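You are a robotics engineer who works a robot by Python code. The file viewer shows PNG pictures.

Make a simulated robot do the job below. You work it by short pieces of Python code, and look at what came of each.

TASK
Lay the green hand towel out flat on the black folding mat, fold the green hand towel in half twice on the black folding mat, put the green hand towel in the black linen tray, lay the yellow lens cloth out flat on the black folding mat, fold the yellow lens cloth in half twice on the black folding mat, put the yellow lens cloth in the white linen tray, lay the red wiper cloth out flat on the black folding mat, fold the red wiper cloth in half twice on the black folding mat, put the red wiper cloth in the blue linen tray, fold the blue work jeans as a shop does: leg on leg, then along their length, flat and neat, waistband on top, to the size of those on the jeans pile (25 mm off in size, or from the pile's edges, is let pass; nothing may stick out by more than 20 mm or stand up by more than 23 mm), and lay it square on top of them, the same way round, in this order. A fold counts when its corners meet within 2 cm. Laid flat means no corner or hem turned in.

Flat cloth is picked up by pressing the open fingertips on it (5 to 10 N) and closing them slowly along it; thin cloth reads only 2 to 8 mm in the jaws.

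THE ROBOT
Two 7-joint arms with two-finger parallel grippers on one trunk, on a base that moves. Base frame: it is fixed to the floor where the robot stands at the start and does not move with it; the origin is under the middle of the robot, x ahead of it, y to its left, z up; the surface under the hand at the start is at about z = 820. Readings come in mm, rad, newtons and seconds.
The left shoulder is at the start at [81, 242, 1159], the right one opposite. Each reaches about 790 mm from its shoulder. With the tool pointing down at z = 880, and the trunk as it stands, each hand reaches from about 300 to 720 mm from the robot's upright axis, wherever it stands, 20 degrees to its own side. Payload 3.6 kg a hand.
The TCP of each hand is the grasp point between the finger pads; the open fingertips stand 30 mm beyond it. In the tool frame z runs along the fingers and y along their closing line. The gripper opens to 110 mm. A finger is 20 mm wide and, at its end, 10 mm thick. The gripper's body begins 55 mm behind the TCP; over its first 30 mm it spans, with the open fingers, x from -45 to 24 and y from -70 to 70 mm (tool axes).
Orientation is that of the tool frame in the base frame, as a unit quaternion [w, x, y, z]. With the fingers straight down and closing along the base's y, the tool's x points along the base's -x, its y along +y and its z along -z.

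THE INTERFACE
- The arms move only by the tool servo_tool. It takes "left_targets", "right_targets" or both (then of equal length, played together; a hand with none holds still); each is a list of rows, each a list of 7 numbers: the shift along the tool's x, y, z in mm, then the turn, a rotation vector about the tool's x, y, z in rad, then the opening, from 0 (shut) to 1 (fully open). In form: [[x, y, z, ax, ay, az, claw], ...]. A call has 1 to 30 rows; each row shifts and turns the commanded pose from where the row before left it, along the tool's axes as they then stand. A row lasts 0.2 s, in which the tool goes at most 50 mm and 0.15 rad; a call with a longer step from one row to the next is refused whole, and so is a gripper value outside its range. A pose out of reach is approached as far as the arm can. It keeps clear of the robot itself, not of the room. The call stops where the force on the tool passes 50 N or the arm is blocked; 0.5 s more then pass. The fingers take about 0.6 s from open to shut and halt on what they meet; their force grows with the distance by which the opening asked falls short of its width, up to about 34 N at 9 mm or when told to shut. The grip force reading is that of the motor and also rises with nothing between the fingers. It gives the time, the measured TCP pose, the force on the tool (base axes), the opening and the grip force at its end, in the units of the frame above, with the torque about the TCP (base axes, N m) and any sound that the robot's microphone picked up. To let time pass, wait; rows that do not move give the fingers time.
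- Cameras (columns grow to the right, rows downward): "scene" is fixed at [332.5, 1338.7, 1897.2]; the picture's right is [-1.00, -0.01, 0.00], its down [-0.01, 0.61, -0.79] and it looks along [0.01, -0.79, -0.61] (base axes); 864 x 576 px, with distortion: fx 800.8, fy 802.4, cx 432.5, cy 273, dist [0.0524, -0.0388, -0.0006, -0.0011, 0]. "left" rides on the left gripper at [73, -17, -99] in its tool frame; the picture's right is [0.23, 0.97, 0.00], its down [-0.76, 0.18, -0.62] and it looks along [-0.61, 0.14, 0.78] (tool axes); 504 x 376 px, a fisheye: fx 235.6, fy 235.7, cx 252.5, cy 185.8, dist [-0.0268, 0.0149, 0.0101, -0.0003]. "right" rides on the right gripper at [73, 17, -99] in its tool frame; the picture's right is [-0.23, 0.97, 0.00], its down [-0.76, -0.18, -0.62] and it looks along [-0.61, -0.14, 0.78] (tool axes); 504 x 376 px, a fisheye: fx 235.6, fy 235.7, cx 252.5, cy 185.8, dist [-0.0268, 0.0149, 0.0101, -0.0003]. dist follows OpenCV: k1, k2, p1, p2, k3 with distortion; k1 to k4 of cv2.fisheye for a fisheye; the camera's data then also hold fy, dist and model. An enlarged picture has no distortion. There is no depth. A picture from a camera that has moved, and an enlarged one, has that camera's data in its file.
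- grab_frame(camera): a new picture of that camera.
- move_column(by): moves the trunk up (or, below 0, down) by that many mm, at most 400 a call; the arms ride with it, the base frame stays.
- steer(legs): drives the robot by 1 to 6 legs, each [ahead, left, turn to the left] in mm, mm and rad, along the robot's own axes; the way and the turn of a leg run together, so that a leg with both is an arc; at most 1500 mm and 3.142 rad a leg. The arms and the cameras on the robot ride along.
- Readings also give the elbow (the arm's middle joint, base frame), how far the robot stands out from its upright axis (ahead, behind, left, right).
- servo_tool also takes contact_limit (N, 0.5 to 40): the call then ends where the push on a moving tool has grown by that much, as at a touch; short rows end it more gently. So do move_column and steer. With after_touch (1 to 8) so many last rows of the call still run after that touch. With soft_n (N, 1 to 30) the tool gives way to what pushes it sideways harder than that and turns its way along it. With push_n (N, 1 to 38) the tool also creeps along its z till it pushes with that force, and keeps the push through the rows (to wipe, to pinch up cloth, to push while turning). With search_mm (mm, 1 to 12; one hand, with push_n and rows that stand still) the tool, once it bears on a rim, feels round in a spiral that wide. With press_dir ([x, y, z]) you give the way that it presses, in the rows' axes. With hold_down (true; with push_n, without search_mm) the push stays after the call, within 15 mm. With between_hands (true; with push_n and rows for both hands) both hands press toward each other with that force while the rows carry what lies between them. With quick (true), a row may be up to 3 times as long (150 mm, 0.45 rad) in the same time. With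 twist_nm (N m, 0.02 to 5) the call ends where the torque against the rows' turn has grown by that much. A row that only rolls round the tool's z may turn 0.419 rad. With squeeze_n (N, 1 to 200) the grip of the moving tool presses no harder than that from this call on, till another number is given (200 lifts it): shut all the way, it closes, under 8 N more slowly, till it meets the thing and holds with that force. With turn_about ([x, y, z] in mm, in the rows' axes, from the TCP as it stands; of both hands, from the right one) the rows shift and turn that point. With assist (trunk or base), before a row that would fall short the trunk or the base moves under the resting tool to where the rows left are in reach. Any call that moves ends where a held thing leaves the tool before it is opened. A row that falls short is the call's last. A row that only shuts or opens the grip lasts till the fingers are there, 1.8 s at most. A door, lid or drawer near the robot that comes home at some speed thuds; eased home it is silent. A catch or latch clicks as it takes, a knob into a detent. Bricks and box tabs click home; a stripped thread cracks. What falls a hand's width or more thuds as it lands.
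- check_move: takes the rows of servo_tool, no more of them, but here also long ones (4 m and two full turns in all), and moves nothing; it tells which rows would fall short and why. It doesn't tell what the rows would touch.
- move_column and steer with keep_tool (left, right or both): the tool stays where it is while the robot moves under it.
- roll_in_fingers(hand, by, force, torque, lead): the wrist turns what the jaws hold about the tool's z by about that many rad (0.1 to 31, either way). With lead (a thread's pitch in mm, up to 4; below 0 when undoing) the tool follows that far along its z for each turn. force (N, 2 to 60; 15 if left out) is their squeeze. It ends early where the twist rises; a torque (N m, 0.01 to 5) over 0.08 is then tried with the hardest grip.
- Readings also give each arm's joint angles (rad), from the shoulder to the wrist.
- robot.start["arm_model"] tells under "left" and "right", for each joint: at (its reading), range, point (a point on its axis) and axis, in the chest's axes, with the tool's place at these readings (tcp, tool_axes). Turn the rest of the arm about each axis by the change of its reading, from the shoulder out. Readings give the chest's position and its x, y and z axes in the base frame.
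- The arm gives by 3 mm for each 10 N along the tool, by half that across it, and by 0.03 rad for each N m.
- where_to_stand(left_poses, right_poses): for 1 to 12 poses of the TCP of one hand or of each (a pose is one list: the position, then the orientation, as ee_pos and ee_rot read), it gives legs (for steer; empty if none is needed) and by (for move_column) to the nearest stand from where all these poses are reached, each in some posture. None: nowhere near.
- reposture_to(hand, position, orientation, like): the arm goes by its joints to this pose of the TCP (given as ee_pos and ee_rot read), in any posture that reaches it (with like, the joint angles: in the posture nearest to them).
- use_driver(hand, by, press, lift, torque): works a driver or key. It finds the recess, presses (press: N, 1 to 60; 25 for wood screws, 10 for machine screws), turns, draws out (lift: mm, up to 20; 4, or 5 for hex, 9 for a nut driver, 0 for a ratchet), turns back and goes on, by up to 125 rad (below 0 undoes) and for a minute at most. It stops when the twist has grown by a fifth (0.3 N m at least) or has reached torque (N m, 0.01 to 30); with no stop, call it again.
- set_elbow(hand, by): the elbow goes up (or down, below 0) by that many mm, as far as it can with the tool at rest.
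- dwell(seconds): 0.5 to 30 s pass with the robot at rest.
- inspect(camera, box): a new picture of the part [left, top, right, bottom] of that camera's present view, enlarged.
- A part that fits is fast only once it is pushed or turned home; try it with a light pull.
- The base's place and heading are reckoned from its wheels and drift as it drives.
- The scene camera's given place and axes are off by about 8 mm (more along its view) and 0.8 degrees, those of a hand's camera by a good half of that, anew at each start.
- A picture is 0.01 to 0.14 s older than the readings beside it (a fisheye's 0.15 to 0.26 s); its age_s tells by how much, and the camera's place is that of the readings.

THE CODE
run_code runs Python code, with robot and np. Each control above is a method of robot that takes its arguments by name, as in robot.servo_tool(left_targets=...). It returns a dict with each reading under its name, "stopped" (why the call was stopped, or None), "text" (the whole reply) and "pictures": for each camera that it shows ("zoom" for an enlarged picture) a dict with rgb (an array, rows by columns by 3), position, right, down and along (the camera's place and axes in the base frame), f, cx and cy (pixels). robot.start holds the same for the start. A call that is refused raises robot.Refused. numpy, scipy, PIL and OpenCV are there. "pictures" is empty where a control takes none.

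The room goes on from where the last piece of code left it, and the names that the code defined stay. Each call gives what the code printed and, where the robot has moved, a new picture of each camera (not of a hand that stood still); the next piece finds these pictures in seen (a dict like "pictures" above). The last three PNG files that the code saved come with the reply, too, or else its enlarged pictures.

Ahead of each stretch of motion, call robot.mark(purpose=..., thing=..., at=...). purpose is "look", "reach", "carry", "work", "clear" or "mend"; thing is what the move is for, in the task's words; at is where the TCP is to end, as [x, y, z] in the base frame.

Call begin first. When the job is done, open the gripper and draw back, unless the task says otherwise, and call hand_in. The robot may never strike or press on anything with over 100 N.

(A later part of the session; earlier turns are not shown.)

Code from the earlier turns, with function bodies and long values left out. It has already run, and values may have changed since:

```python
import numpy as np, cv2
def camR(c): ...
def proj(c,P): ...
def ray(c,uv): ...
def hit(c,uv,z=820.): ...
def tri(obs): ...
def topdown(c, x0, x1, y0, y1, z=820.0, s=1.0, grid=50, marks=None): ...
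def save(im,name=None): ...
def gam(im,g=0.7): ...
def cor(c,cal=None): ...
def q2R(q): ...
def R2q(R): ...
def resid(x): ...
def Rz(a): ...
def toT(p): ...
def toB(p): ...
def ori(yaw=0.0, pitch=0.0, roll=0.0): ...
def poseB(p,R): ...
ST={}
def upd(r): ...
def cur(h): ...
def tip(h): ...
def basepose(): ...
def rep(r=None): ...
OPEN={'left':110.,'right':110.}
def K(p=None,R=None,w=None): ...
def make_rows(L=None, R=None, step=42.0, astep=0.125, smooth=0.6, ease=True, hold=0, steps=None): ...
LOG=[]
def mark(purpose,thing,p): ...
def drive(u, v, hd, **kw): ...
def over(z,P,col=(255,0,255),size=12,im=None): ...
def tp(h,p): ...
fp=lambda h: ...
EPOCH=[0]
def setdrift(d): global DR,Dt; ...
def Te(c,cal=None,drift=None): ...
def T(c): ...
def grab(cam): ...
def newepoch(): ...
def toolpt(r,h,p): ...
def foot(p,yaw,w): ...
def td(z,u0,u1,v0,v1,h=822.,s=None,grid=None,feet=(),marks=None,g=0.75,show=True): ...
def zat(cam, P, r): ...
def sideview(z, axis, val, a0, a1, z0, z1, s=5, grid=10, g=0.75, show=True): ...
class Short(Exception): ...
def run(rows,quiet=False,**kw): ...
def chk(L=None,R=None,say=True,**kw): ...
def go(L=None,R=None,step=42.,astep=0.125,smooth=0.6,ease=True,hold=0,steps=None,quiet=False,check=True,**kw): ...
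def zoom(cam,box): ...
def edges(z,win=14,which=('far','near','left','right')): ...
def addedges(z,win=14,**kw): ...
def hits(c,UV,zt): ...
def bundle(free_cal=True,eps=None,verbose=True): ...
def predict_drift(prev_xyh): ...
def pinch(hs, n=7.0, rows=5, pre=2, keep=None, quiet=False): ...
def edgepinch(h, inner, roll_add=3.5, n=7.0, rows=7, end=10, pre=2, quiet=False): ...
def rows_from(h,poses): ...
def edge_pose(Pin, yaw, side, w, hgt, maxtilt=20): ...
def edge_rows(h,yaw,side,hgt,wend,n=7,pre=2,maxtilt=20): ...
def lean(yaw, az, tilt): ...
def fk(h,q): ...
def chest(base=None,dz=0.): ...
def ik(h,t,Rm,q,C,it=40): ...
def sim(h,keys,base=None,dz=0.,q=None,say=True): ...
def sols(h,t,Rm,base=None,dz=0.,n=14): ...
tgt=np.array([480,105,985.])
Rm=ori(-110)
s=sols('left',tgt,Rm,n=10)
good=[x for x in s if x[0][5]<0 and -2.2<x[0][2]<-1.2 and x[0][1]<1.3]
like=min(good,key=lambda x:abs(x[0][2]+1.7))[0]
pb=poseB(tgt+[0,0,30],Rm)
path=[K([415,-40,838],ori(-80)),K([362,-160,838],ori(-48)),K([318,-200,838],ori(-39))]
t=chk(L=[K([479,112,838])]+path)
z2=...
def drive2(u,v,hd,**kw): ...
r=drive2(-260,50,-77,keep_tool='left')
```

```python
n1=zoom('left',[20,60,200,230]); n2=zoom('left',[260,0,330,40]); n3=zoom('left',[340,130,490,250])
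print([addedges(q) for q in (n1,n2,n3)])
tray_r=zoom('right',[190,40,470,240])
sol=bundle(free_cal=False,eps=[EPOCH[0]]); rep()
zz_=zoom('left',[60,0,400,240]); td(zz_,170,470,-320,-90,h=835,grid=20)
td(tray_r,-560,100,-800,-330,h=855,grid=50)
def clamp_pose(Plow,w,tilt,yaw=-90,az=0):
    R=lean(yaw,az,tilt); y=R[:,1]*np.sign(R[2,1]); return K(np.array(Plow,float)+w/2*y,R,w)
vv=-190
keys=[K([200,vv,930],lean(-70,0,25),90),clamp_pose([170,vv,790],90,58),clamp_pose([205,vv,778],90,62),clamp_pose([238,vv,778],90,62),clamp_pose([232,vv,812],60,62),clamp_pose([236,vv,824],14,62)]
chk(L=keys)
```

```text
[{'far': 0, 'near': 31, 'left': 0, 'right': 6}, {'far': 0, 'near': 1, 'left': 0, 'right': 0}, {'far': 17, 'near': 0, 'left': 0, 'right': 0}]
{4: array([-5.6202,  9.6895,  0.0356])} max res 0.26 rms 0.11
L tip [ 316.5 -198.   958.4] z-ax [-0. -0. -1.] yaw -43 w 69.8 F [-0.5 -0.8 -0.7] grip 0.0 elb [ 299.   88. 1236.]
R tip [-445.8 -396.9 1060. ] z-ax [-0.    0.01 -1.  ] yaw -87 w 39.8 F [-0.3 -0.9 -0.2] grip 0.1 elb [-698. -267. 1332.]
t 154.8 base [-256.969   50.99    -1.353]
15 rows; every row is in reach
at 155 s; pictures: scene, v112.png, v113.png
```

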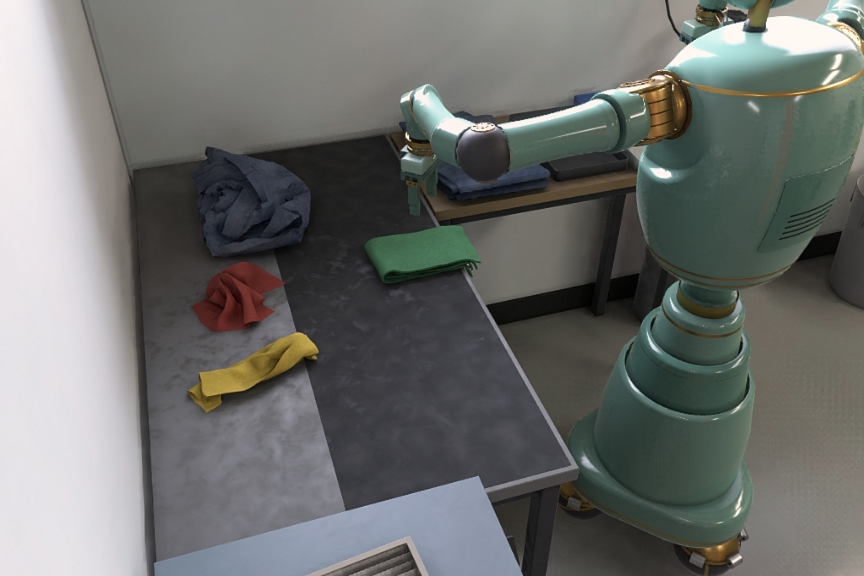

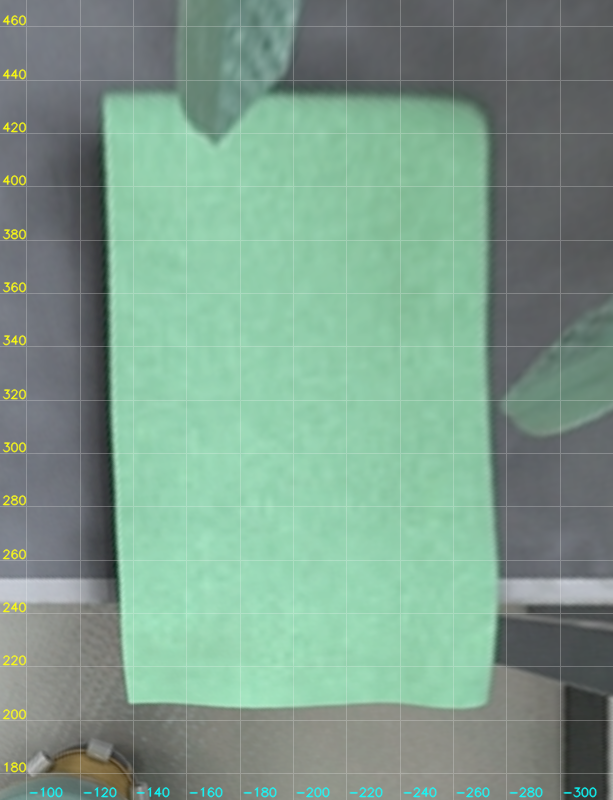

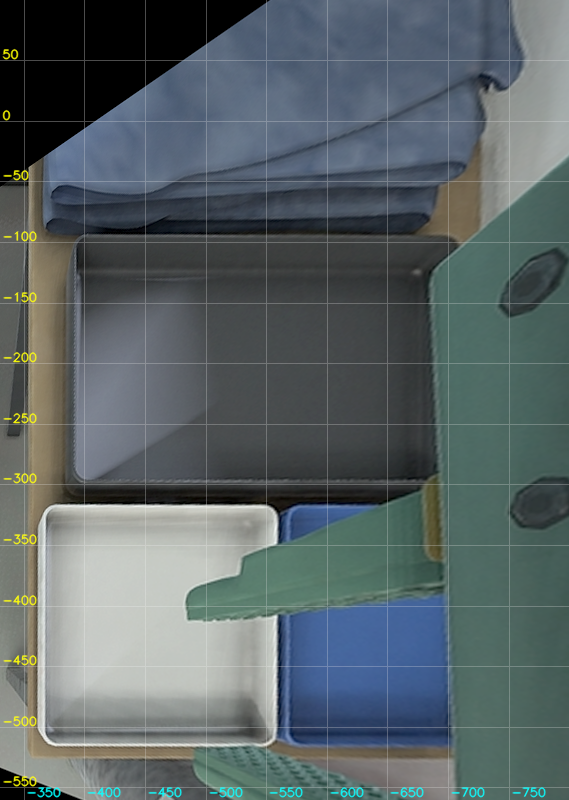

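```python
r=go(L=[K([205,vv,925],lean(-70,0,25),90),clamp_pose([165,vv,800],90,58),clamp_pose([192,vv,778],90,62)],steps=[42,40,25])
z=zoom('left',[130,20,400,240]); save(z['rgb'])
z2=zoom('scene',[420,215,540,315]); save(z2['rgb'])
```

```text
L tip [ 211.9 -190.2  818.8] z-ax [ 0.89  0.   -0.47] yaw -90 w 89.6 F [0.7 0.2 0. ] grip 0.1 elb [ 221. -114. 1108.]
R tip [-445.4 -397.2 1060.4] z-ax [-0.    0.01 -1.  ] yaw -87 w 39.8 F [-0.   1.2  0. ] grip 0.1 elb [-699. -269. 1330.]
t 157.8 base [-256.969   50.99    -1.353]
at 158 s; pictures: scene, left, v114.png, v115.png
```

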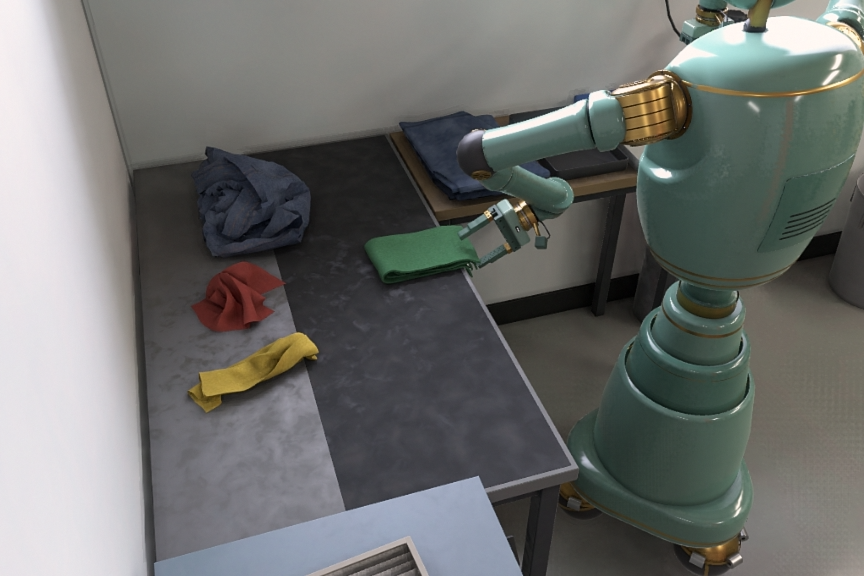

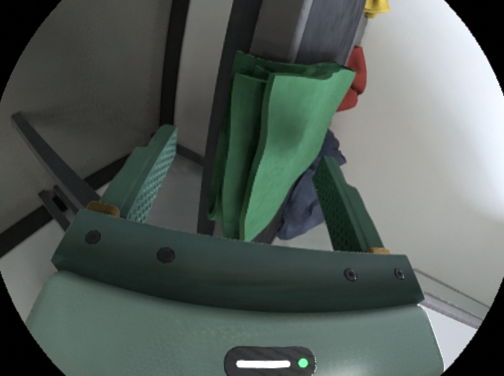

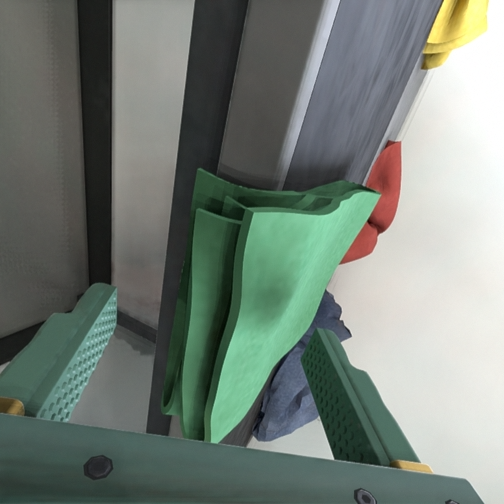

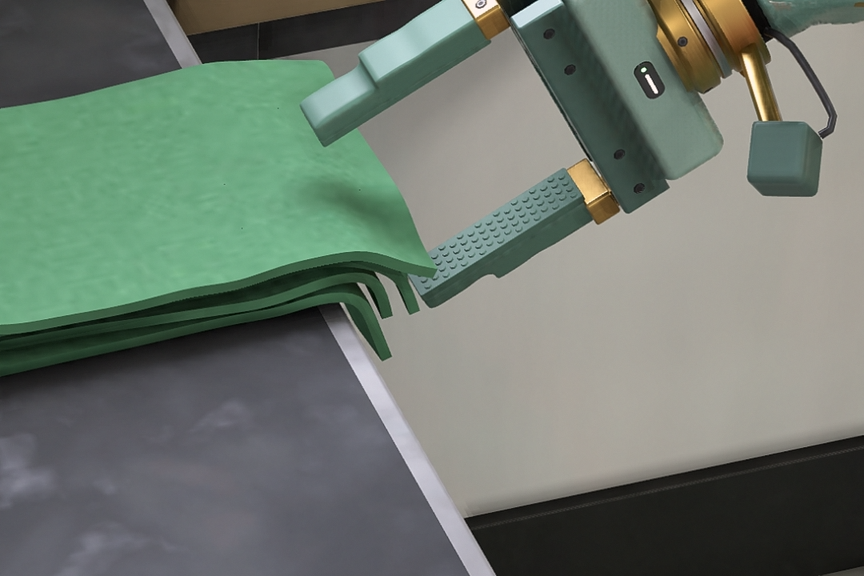

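```python
z=zoom('left',[195,40,305,230])
im=over(z,[[245-38*np.cos(a),vv,821-38*np.sin(a)] for a in np.radians([0,20,40,60,80])])
im=over(z,[[245,vv,821],[245,vv,792],[245,-100,821],[245,-100,792]],col=(255,255,0),im=im); save(im)
```

```text
at 158 s; pictures: v116.png
```

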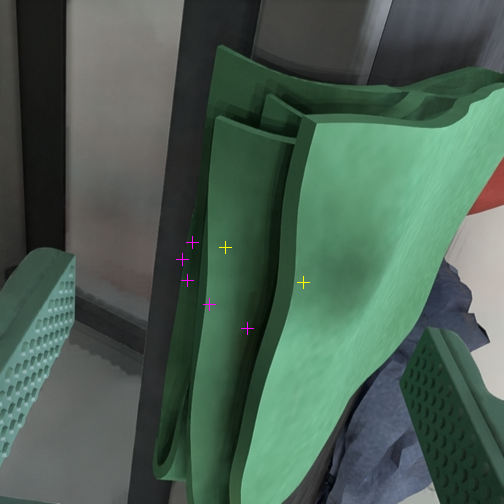

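```python
k_end=clamp_pose([235,vv,824],13,62)
r=go(L=[clamp_pose([238,vv,778],90,62),clamp_pose([233,vv,797],80,62),clamp_pose([233,vv,813],50,62),k_end,K(k_end[0],None,0)],steps=[18,12,12,12,12],smooth=0.3,hold=2)
z=zoom('left',[170,20,370,220]); save(z['rgb'])
z2=zoom('scene',[420,215,540,315]); save(z2['rgb'])
```

```text
L tip [ 238.8 -189.6  830. ] z-ax [ 0.88 -0.01 -0.47] yaw -91 w 16.6 F [ 0.1 -0.4  0.6] grip 33.0 elb [ 243.  -88. 1118.]
R tip [-445.4 -397.  1060.5] z-ax [-0.    0.01 -1.  ] yaw -87 w 39.8 F [ 0.5 -0.3  0.7] grip 0.1 elb [-699. -269. 1330.]
t 160.0 base [-256.969   50.99    -1.353]
at 160 s; pictures: scene, left, v117.png, v118.png
```

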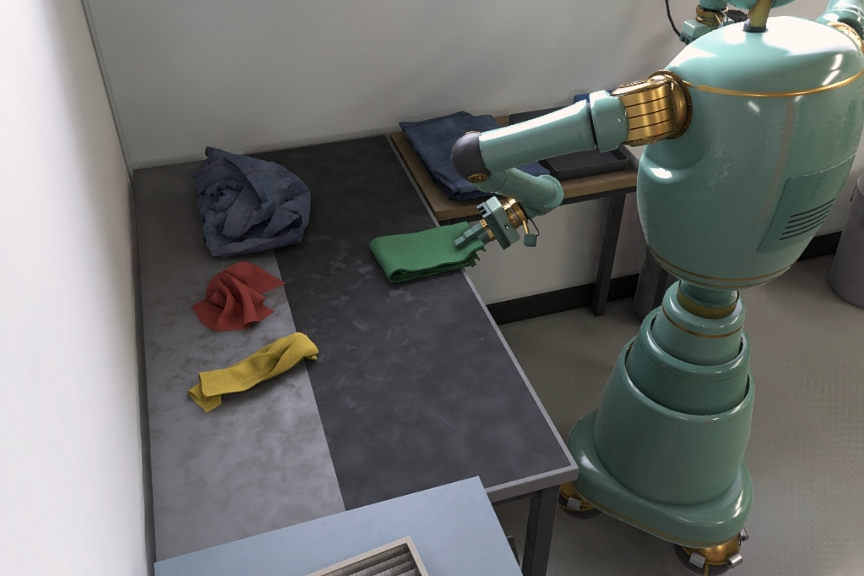

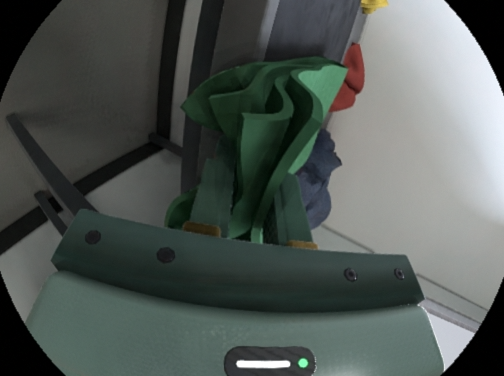

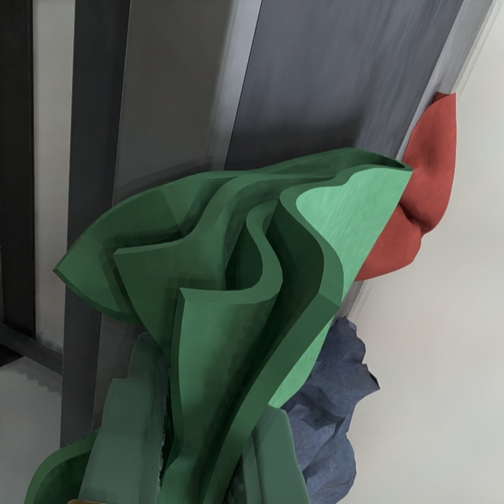

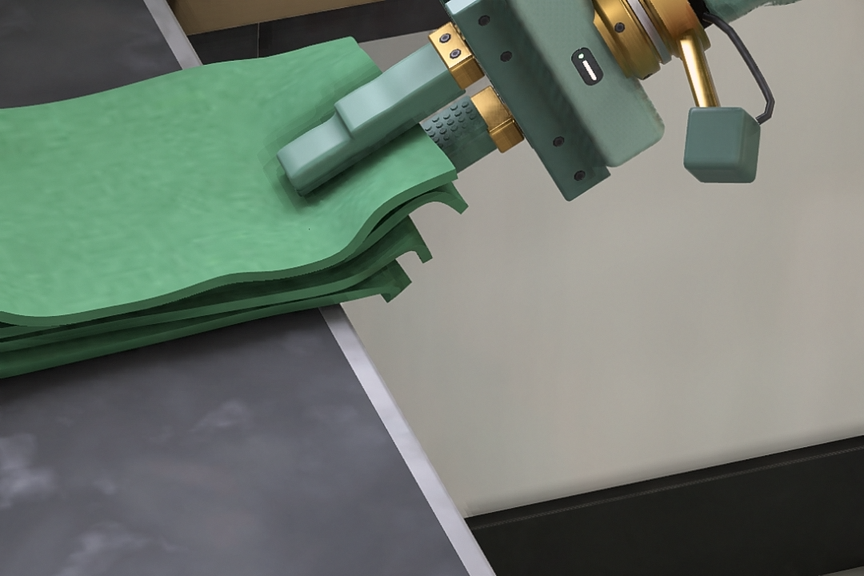

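```python
carry=[K([262,vv,890],lean(-90,0,52)),K([290,vv,1040],lean(-95,-5,35)),K([220,-300,1100],lean(-120,-30,32)),K([20,-500,1100],lean(-155,-65,32)),K([-193,-610,1085],lean(-180,-90,35))]
lay=[K([-193,-615,1020]),K([-193,-560,920],lean(-180,-90,42)),K([-193,-500,856],lean(-180,-90,45)),K([-193,-480,839])]
t=chk(L=carry+lay)
if 'every row' in t:
    mark('carry','green hand towel',[-193,-480,839])
    r=go(L=carry[:2],step=30)
    z2=zoom('scene',[370,110,520,310]); save(z2['rgb'])
```

```text
30 rows; every row is in reach
L tip [ 288.7 -188.5 1041.7] z-ax [ 0.57 -0.05 -0.82] yaw -94 w 12.0 F [ 0.2  0.3 -0.6] grip 33.0 elb [ 300.   76. 1236.]
R tip [-445.3 -397.1 1060.4] z-ax [-0.    0.01 -1.  ] yaw -87 w 39.8 F [-0.9 -0.4  0.3] grip 0.1 elb [-699. -269. 1330.]
t 162.5 base [-256.969   50.99    -1.353]
at 163 s; pictures: scene, left, v119.png
```

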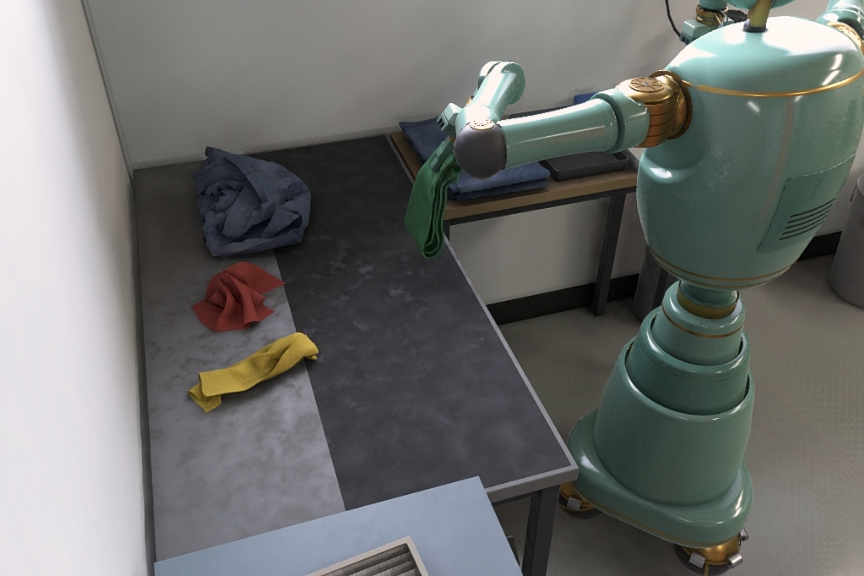

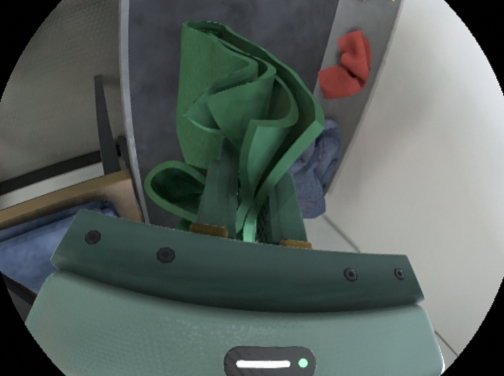

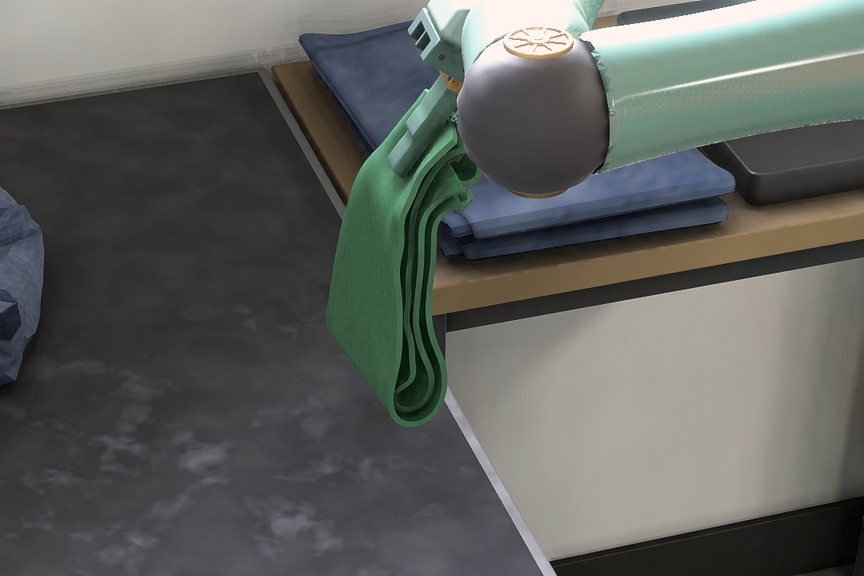

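```python
r=go(L=carry[2:]+[K([-193,-618,1025])],step=36,astep=0.11)
z=zoom('right',[310,30,504,240]); save(z['rgb'])
```

```text
L tip [-194.3 -616.8 1023.8] z-ax [-0.01 -0.57 -0.82] yaw -180 w 11.5 F [0.6 0.4 0. ] grip 31.6 elb [ -13. -263. 1194.]
R tip [-445.4 -397.3 1060.4] z-ax [-0.    0.01 -1.  ] yaw -87 w 39.8 F [ 0.4 -0.1 -0.2] grip 0.1 elb [-702. -270. 1332.]
t 170.1 base [-256.969   50.99    -1.353]
at 170 s; pictures: scene, left, v120.png
```

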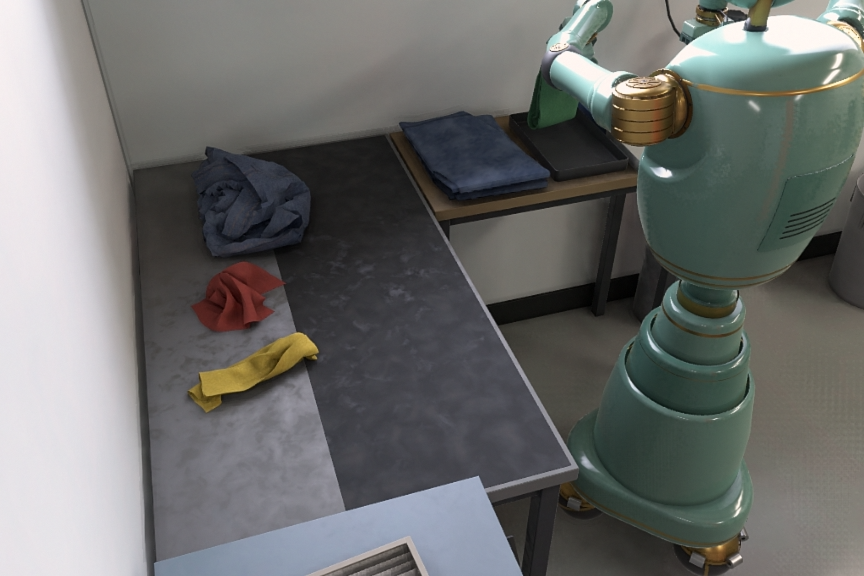

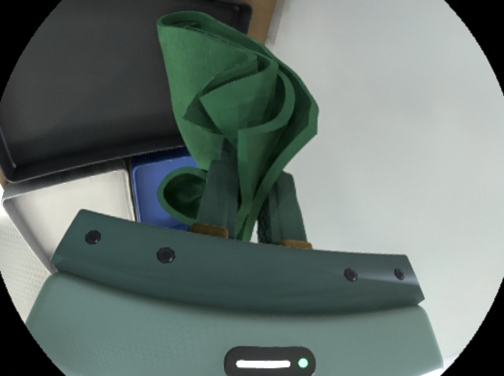

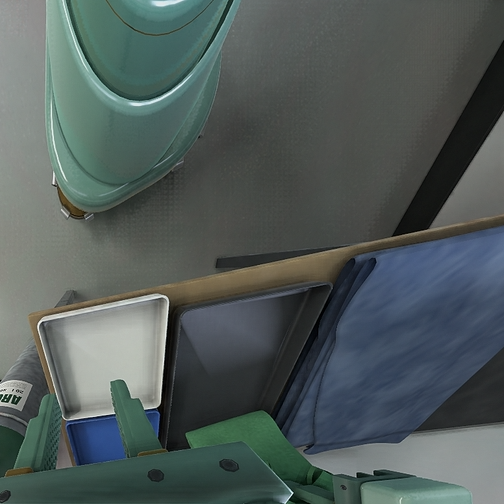

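```python
pile_s2=zoom('scene',[385,100,565,215]); save(pile_s2['rgb'])
z2=zoom('scene',[500,80,650,190]); save(over(z2,[[-95,-395,855],[-297,-395,855],[-95,-708,855],[-137,-640,830],[-277,-640,830]]))
zl_=grab('left'); print(tri([(T(z2),(178,255)),(T(zl_),(165,20))]))
```

```text
(array([-117.2063, -611.4198,  852.9652]), [12.777822141799202, 12.777822141790821])
at 171 s; pictures: v121.png, v122.png
```

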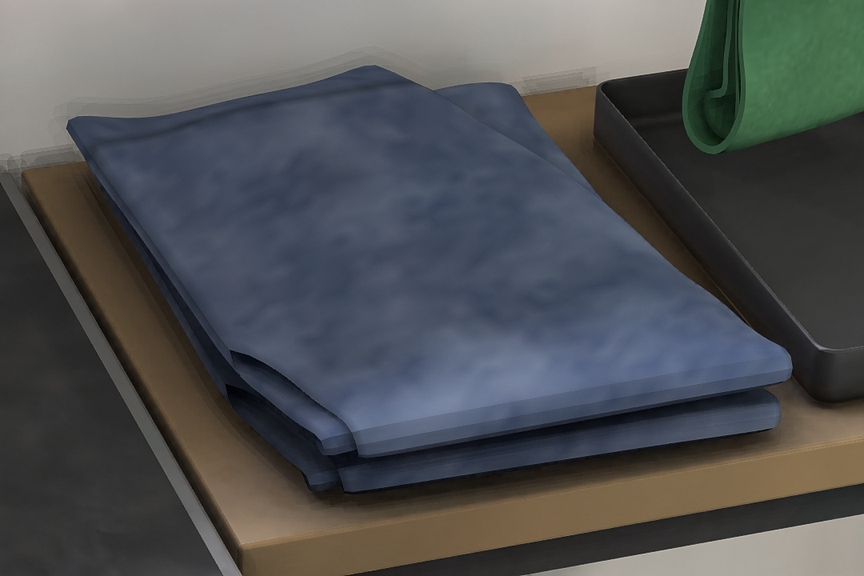

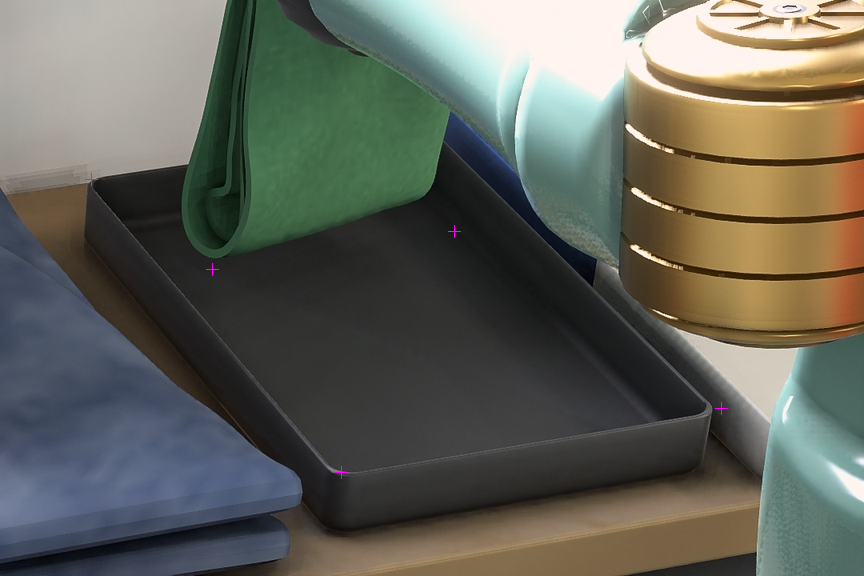

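```python
r=go(L=[K([-188,-595,990]),K([-188,-540,915],lean(-180,-90,38)),K([-188,-488,868],lean(-180,-90,40)),K([-188,-482,846],lean(-180,-90,42))],steps=[26,26,22,12],smooth=0.4,hold=1)
z2=zoom('scene',[500,80,650,190]); save(z2['rgb'])
z=zoom('left',[130,20,400,240]); save(z['rgb'])
```

```text
L tip [-186.1 -483.2  846.7] z-ax [ 0.01 -0.67 -0.74] yaw 179 w 11.5 F [ 0.3 -0.4  1. ] grip 31.7 elb [  69. -211. 1077.]
R tip [-445.5 -397.1 1060.4] z-ax [-0.    0.01 -1.  ] yaw -87 w 39.8 F [-0.1  0.3  0. ] grip 0.1 elb [-698. -269. 1329.]
t 174.3 base [-256.969   50.99    -1.353]
at 174 s; pictures: scene, left, v123.png, v124.png
```

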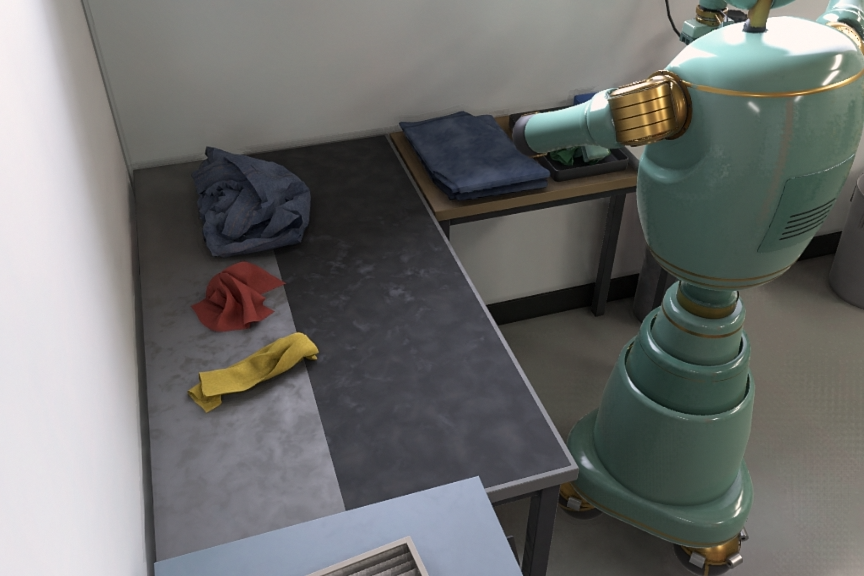

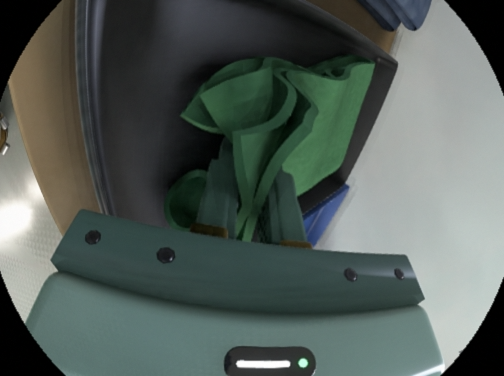

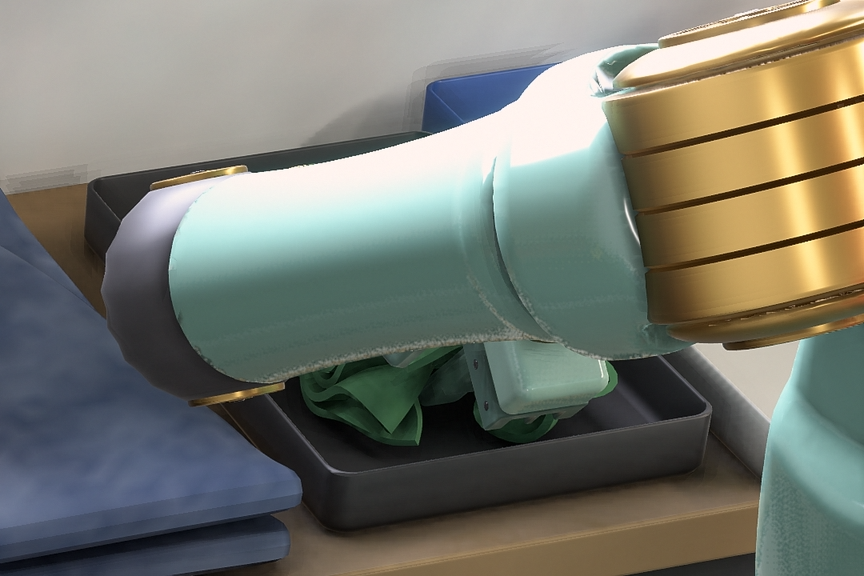

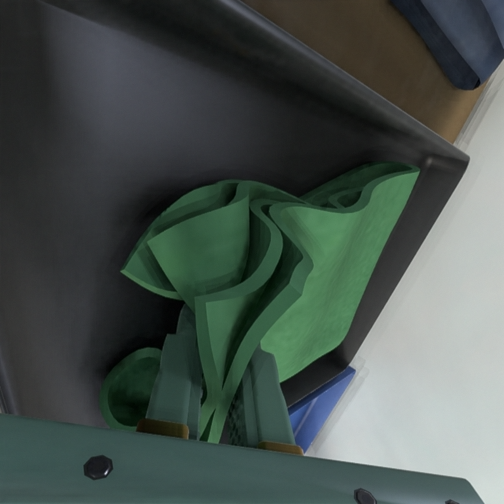

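```python
p,Rm=cur('left'); t0=tip('left'); yup=Rm[:,1]*np.sign(Rm[2,1]); zax=Rm[:,2]
mark('clear','green hand towel',[-170,-430,960])
r=go(L=[K(t0+10*yup,None,34),K(t0+10*yup-25*zax+[0,8,0]),K(t0+10*yup-62*zax+[0,12,0],None,40),K([-180,-440,950],lean(-165,-90,25),50)],steps=[9,14,18,34],smooth=0.3,ease=False,hold=1)
z=zoom('left',[60,20,400,240]); save(z['rgb'])
z2=zoom('scene',[530,110,640,190]); save(z2['rgb'])
z=zoom('right',[330,50,480,230]); save(z['rgb'])
```

```text
L tip [-178.7 -438.6  949.3] z-ax [-0.   -0.42 -0.91] yaw -163 w 49.6 F [ 0.6 -0.8  0.4] grip 0.1 elb [  83. -229. 1117.]
R tip [-445.4 -397.1 1060.3] z-ax [-0.    0.01 -1.  ] yaw -87 w 39.8 F [-0.3 -0.2  0.6] grip 0.1 elb [-698. -269. 1329.]
t 176.5 base [-256.969   50.99    -1.353]
at 177 s; pictures: scene, left, v125.png, v126.png, v127.png
```

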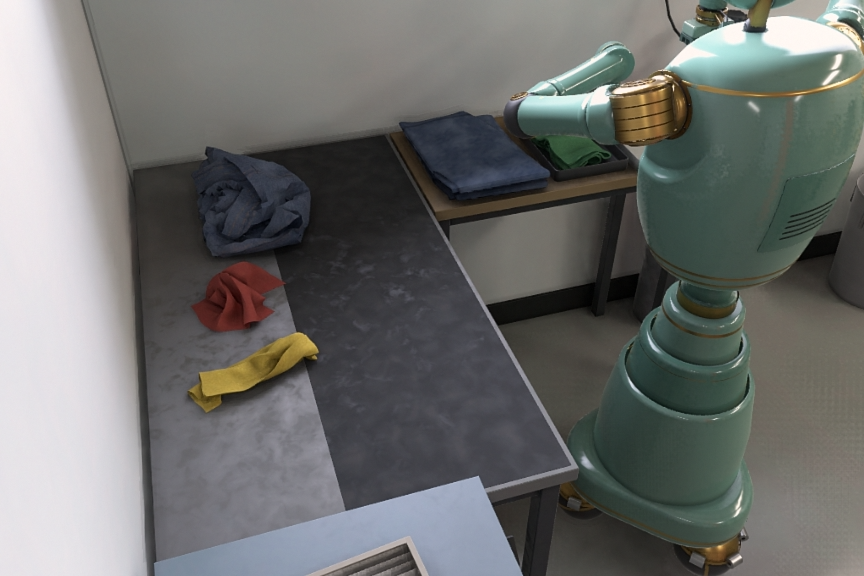

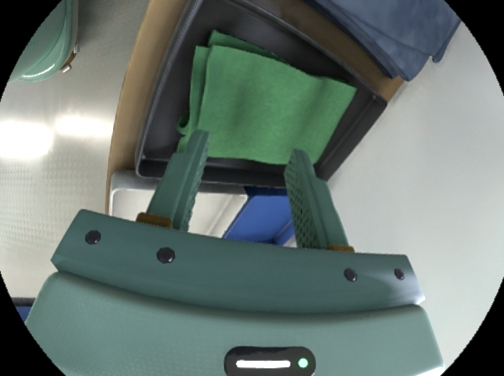

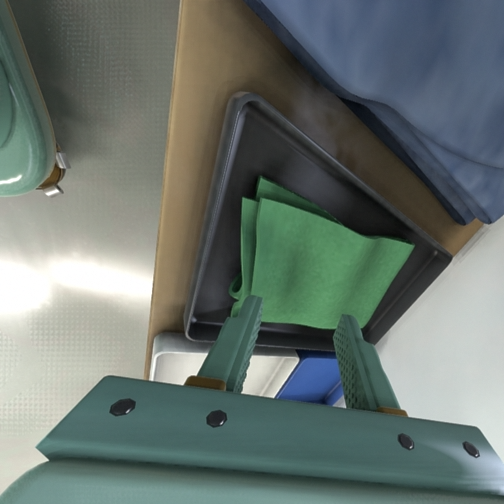

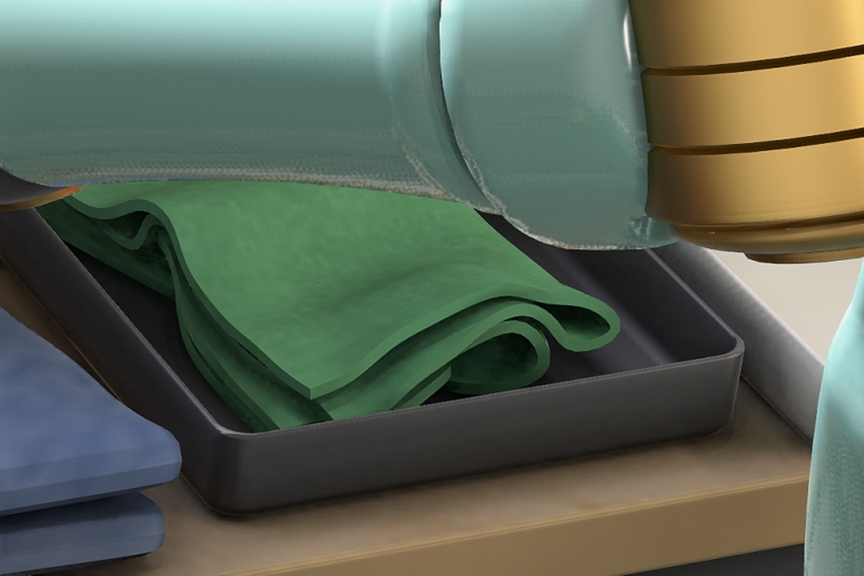

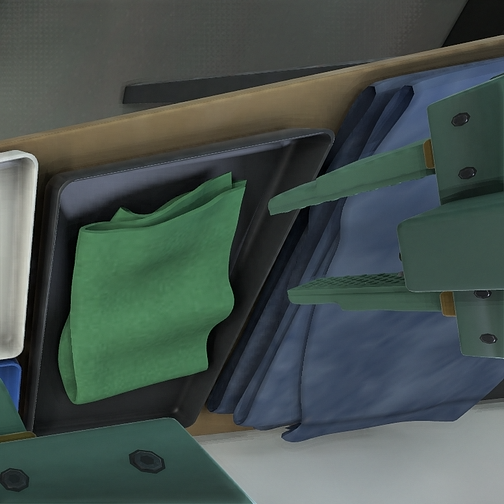

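```python
zl_=zoom('left',[175,20,275,140]); save(zl_['rgb'])
zr_=zoom('right',[360,70,440,140]); save(zr_['rgb'])
zs=zoom('scene',[545,135,615,180]); save(zs['rgb'])
```

```text
at 177 s; pictures: v128.png, v129.png, v130.png
```

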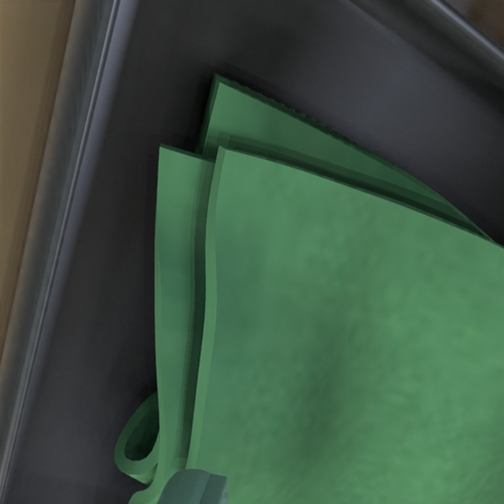

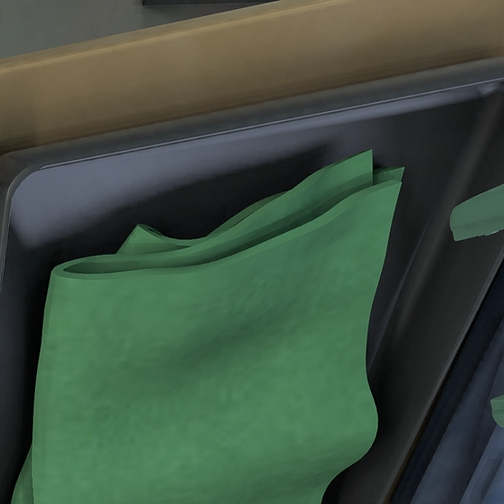

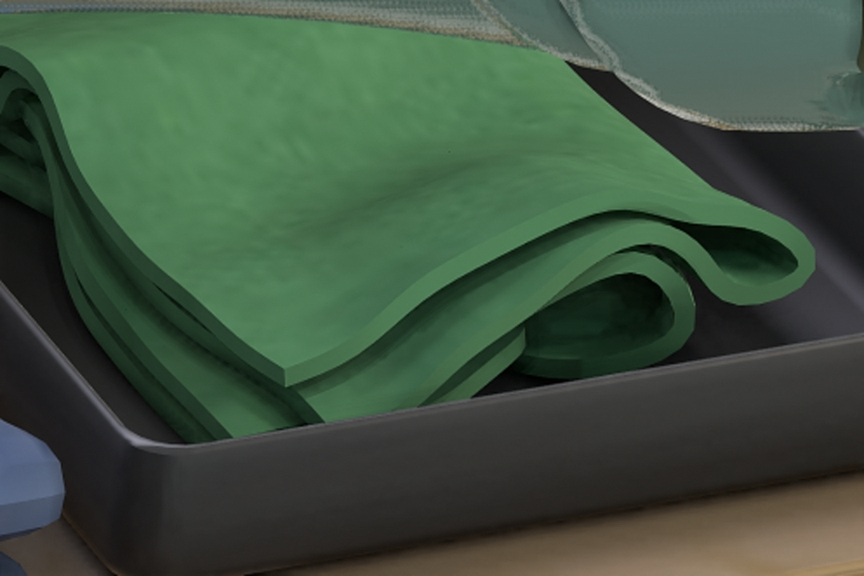

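```python
c4=tri([(T(zl_),(227,148)),(T(zr_),(402,182)),(T(zs),(285,372))]); c3=tri([(T(zl_),(162,146)),(T(zr_),(372,150))]); c2=tri([(T(zl_),(219,77)),(T(zr_),(404,167))])
print(c4,c3,c2,sep='\n')
z=zoom('left',[150,0,400,200]); td(z,-310,-80,-720,-385,h=835,grid=20)
z=zoom('right',[345,60,470,220]); td(z,-310,-80,-720,-385,h=840,grid=20)
z=zoom('left',[195,20,235,65]); save(gam(z['rgb']))
```

```text
(array([-140.3453, -425.2393,  848.3584]), [3.0022873030088397, 1.7568648531001079, 1.996012899467547])
(array([-150.0018, -412.8301,  842.3132]), [1.3221702285067325, 1.322170228506563])
(array([-131.7545, -422.2519,  838.5845]), [0.8807800772652, 0.8807800772654365])
at 177 s; pictures: v131.png, v132.png, v133.png
```

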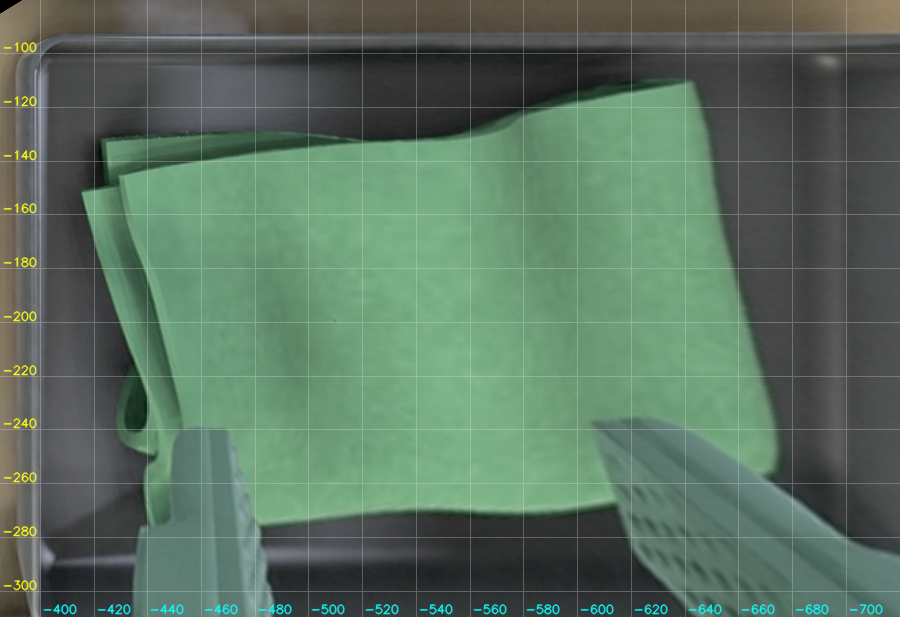

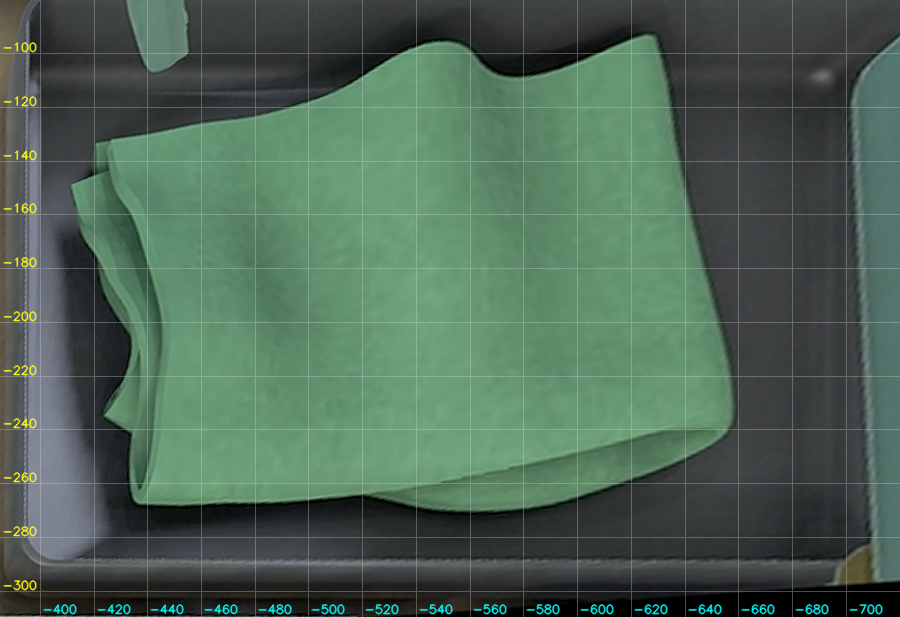

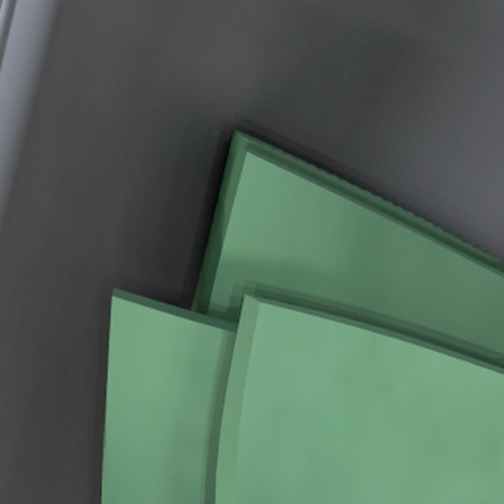

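```python
mark('work','green hand towel',[-190,-537,842])
r=go(L=[K([-188,-520,915],ori(-105),80),K([-190,-537,885],ori(-93),80),K([-190,-537,841])],steps=[40,30,14],smooth=0.3,hold=1)
r=go(L=[K([-190,-530,880]),K([-190,-470,900],ori(-95),80)],step=30,smooth=0.4)
z=zoom('left',[100,0,400,240]); td(z,-310,-80,-720,-385,h=838,grid=20)
z2=zoom('scene',[510,100,640,190]); save(z2['rgb'])
z=zoom('right',[345,60,470,220]); td(z,-310,-80,-720,-385,h=840,grid=20);
```

```text
Traceback (most recent call last):
  File "code89", line 3, in <module>
    r=go(L=[K([-188,-520,915],ori(-105),80),K([-190,-537,885],ori(-93),80),K([-190,-537,841])],steps=[40,30,14],smooth=0.3,hold=1)
Short: not moved: left hand would fall short: row 11, 12, 13, 14 (row 11: joint 2 at its end (1 is at the shoulder); short by 18.0 mm and 0.105 rad; the last pose is in reach with the trunk moved by -200.0 mm; with assist the robot looks for a place from which the rows are in reach)
at 177 s; pictures: scene
```

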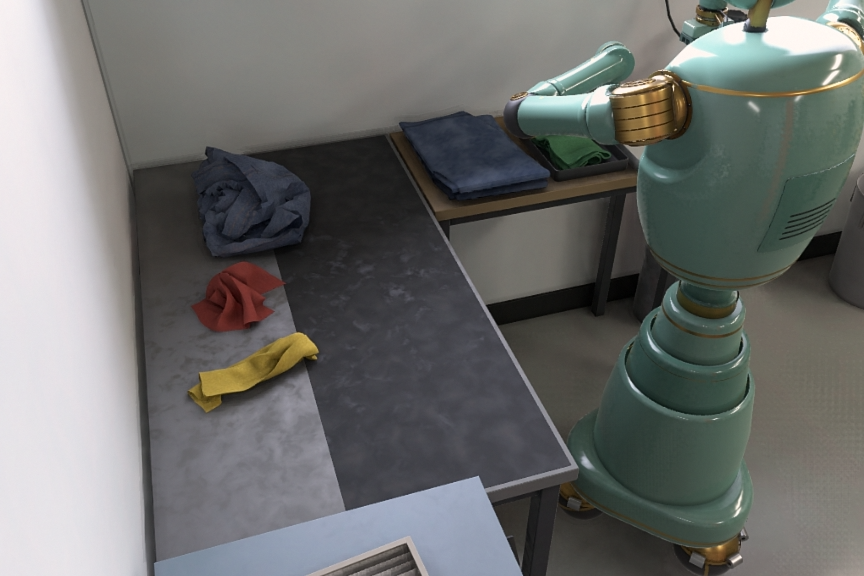

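```python
r=go(L=[K([-188,-520,915],ori(-105,25),80),K([-190,-540,885],ori(-93,27),80),K([-190,-540,845])],steps=[40,30,14],smooth=0.3,hold=1)
r=go(L=[K([-190,-532,885]),K([-190,-470,905],ori(-95,15),80)],step=30,smooth=0.4)
z=zoom('left',[100,0,400,240]); td(z,-310,-80,-720,-385,h=838,grid=20)
z2=zoom('scene',[510,100,640,190]); save(z2['rgb'])
z=zoom('right',[345,60,470,220]); td(z,-310,-80,-720,-385,h=840,grid=20);
```

```text
L tip [-190.8 -540.1  846.9] z-ax [-0.02 -0.46 -0.89] yaw -93 w 79.8 F [ 1.1 -0.7  3.3] grip 0.0 elb [  -3. -219. 1072.]
R tip [-445.4 -397.  1060.5] z-ax [-0.    0.01 -1.  ] yaw -87 w 39.8 F [ 0.  -0.2 -0.5] grip 0.1 elb [-698. -269. 1329.]
t 179.9 base [-256.969   50.99    -1.353]
L tip [-189.5 -471.9  904.7] z-ax [-0.03 -0.25 -0.97] yaw -95 w 79.8 F [ 0.2  0.3 -0.2] grip 0.1 elb [  28. -222. 1080.]
R tip [-445.4 -397.2 1060.3] z-ax [-0.    0.01 -1.  ] yaw -87 w 39.8 F [-0.8  0.4  0.5] grip 0.1 elb [-698. -272. 1330.]
t 181.4 base [-256.969   50.99    -1.353]
at 181 s; pictures: scene, left, v134.png, v135.png, v136.png
```

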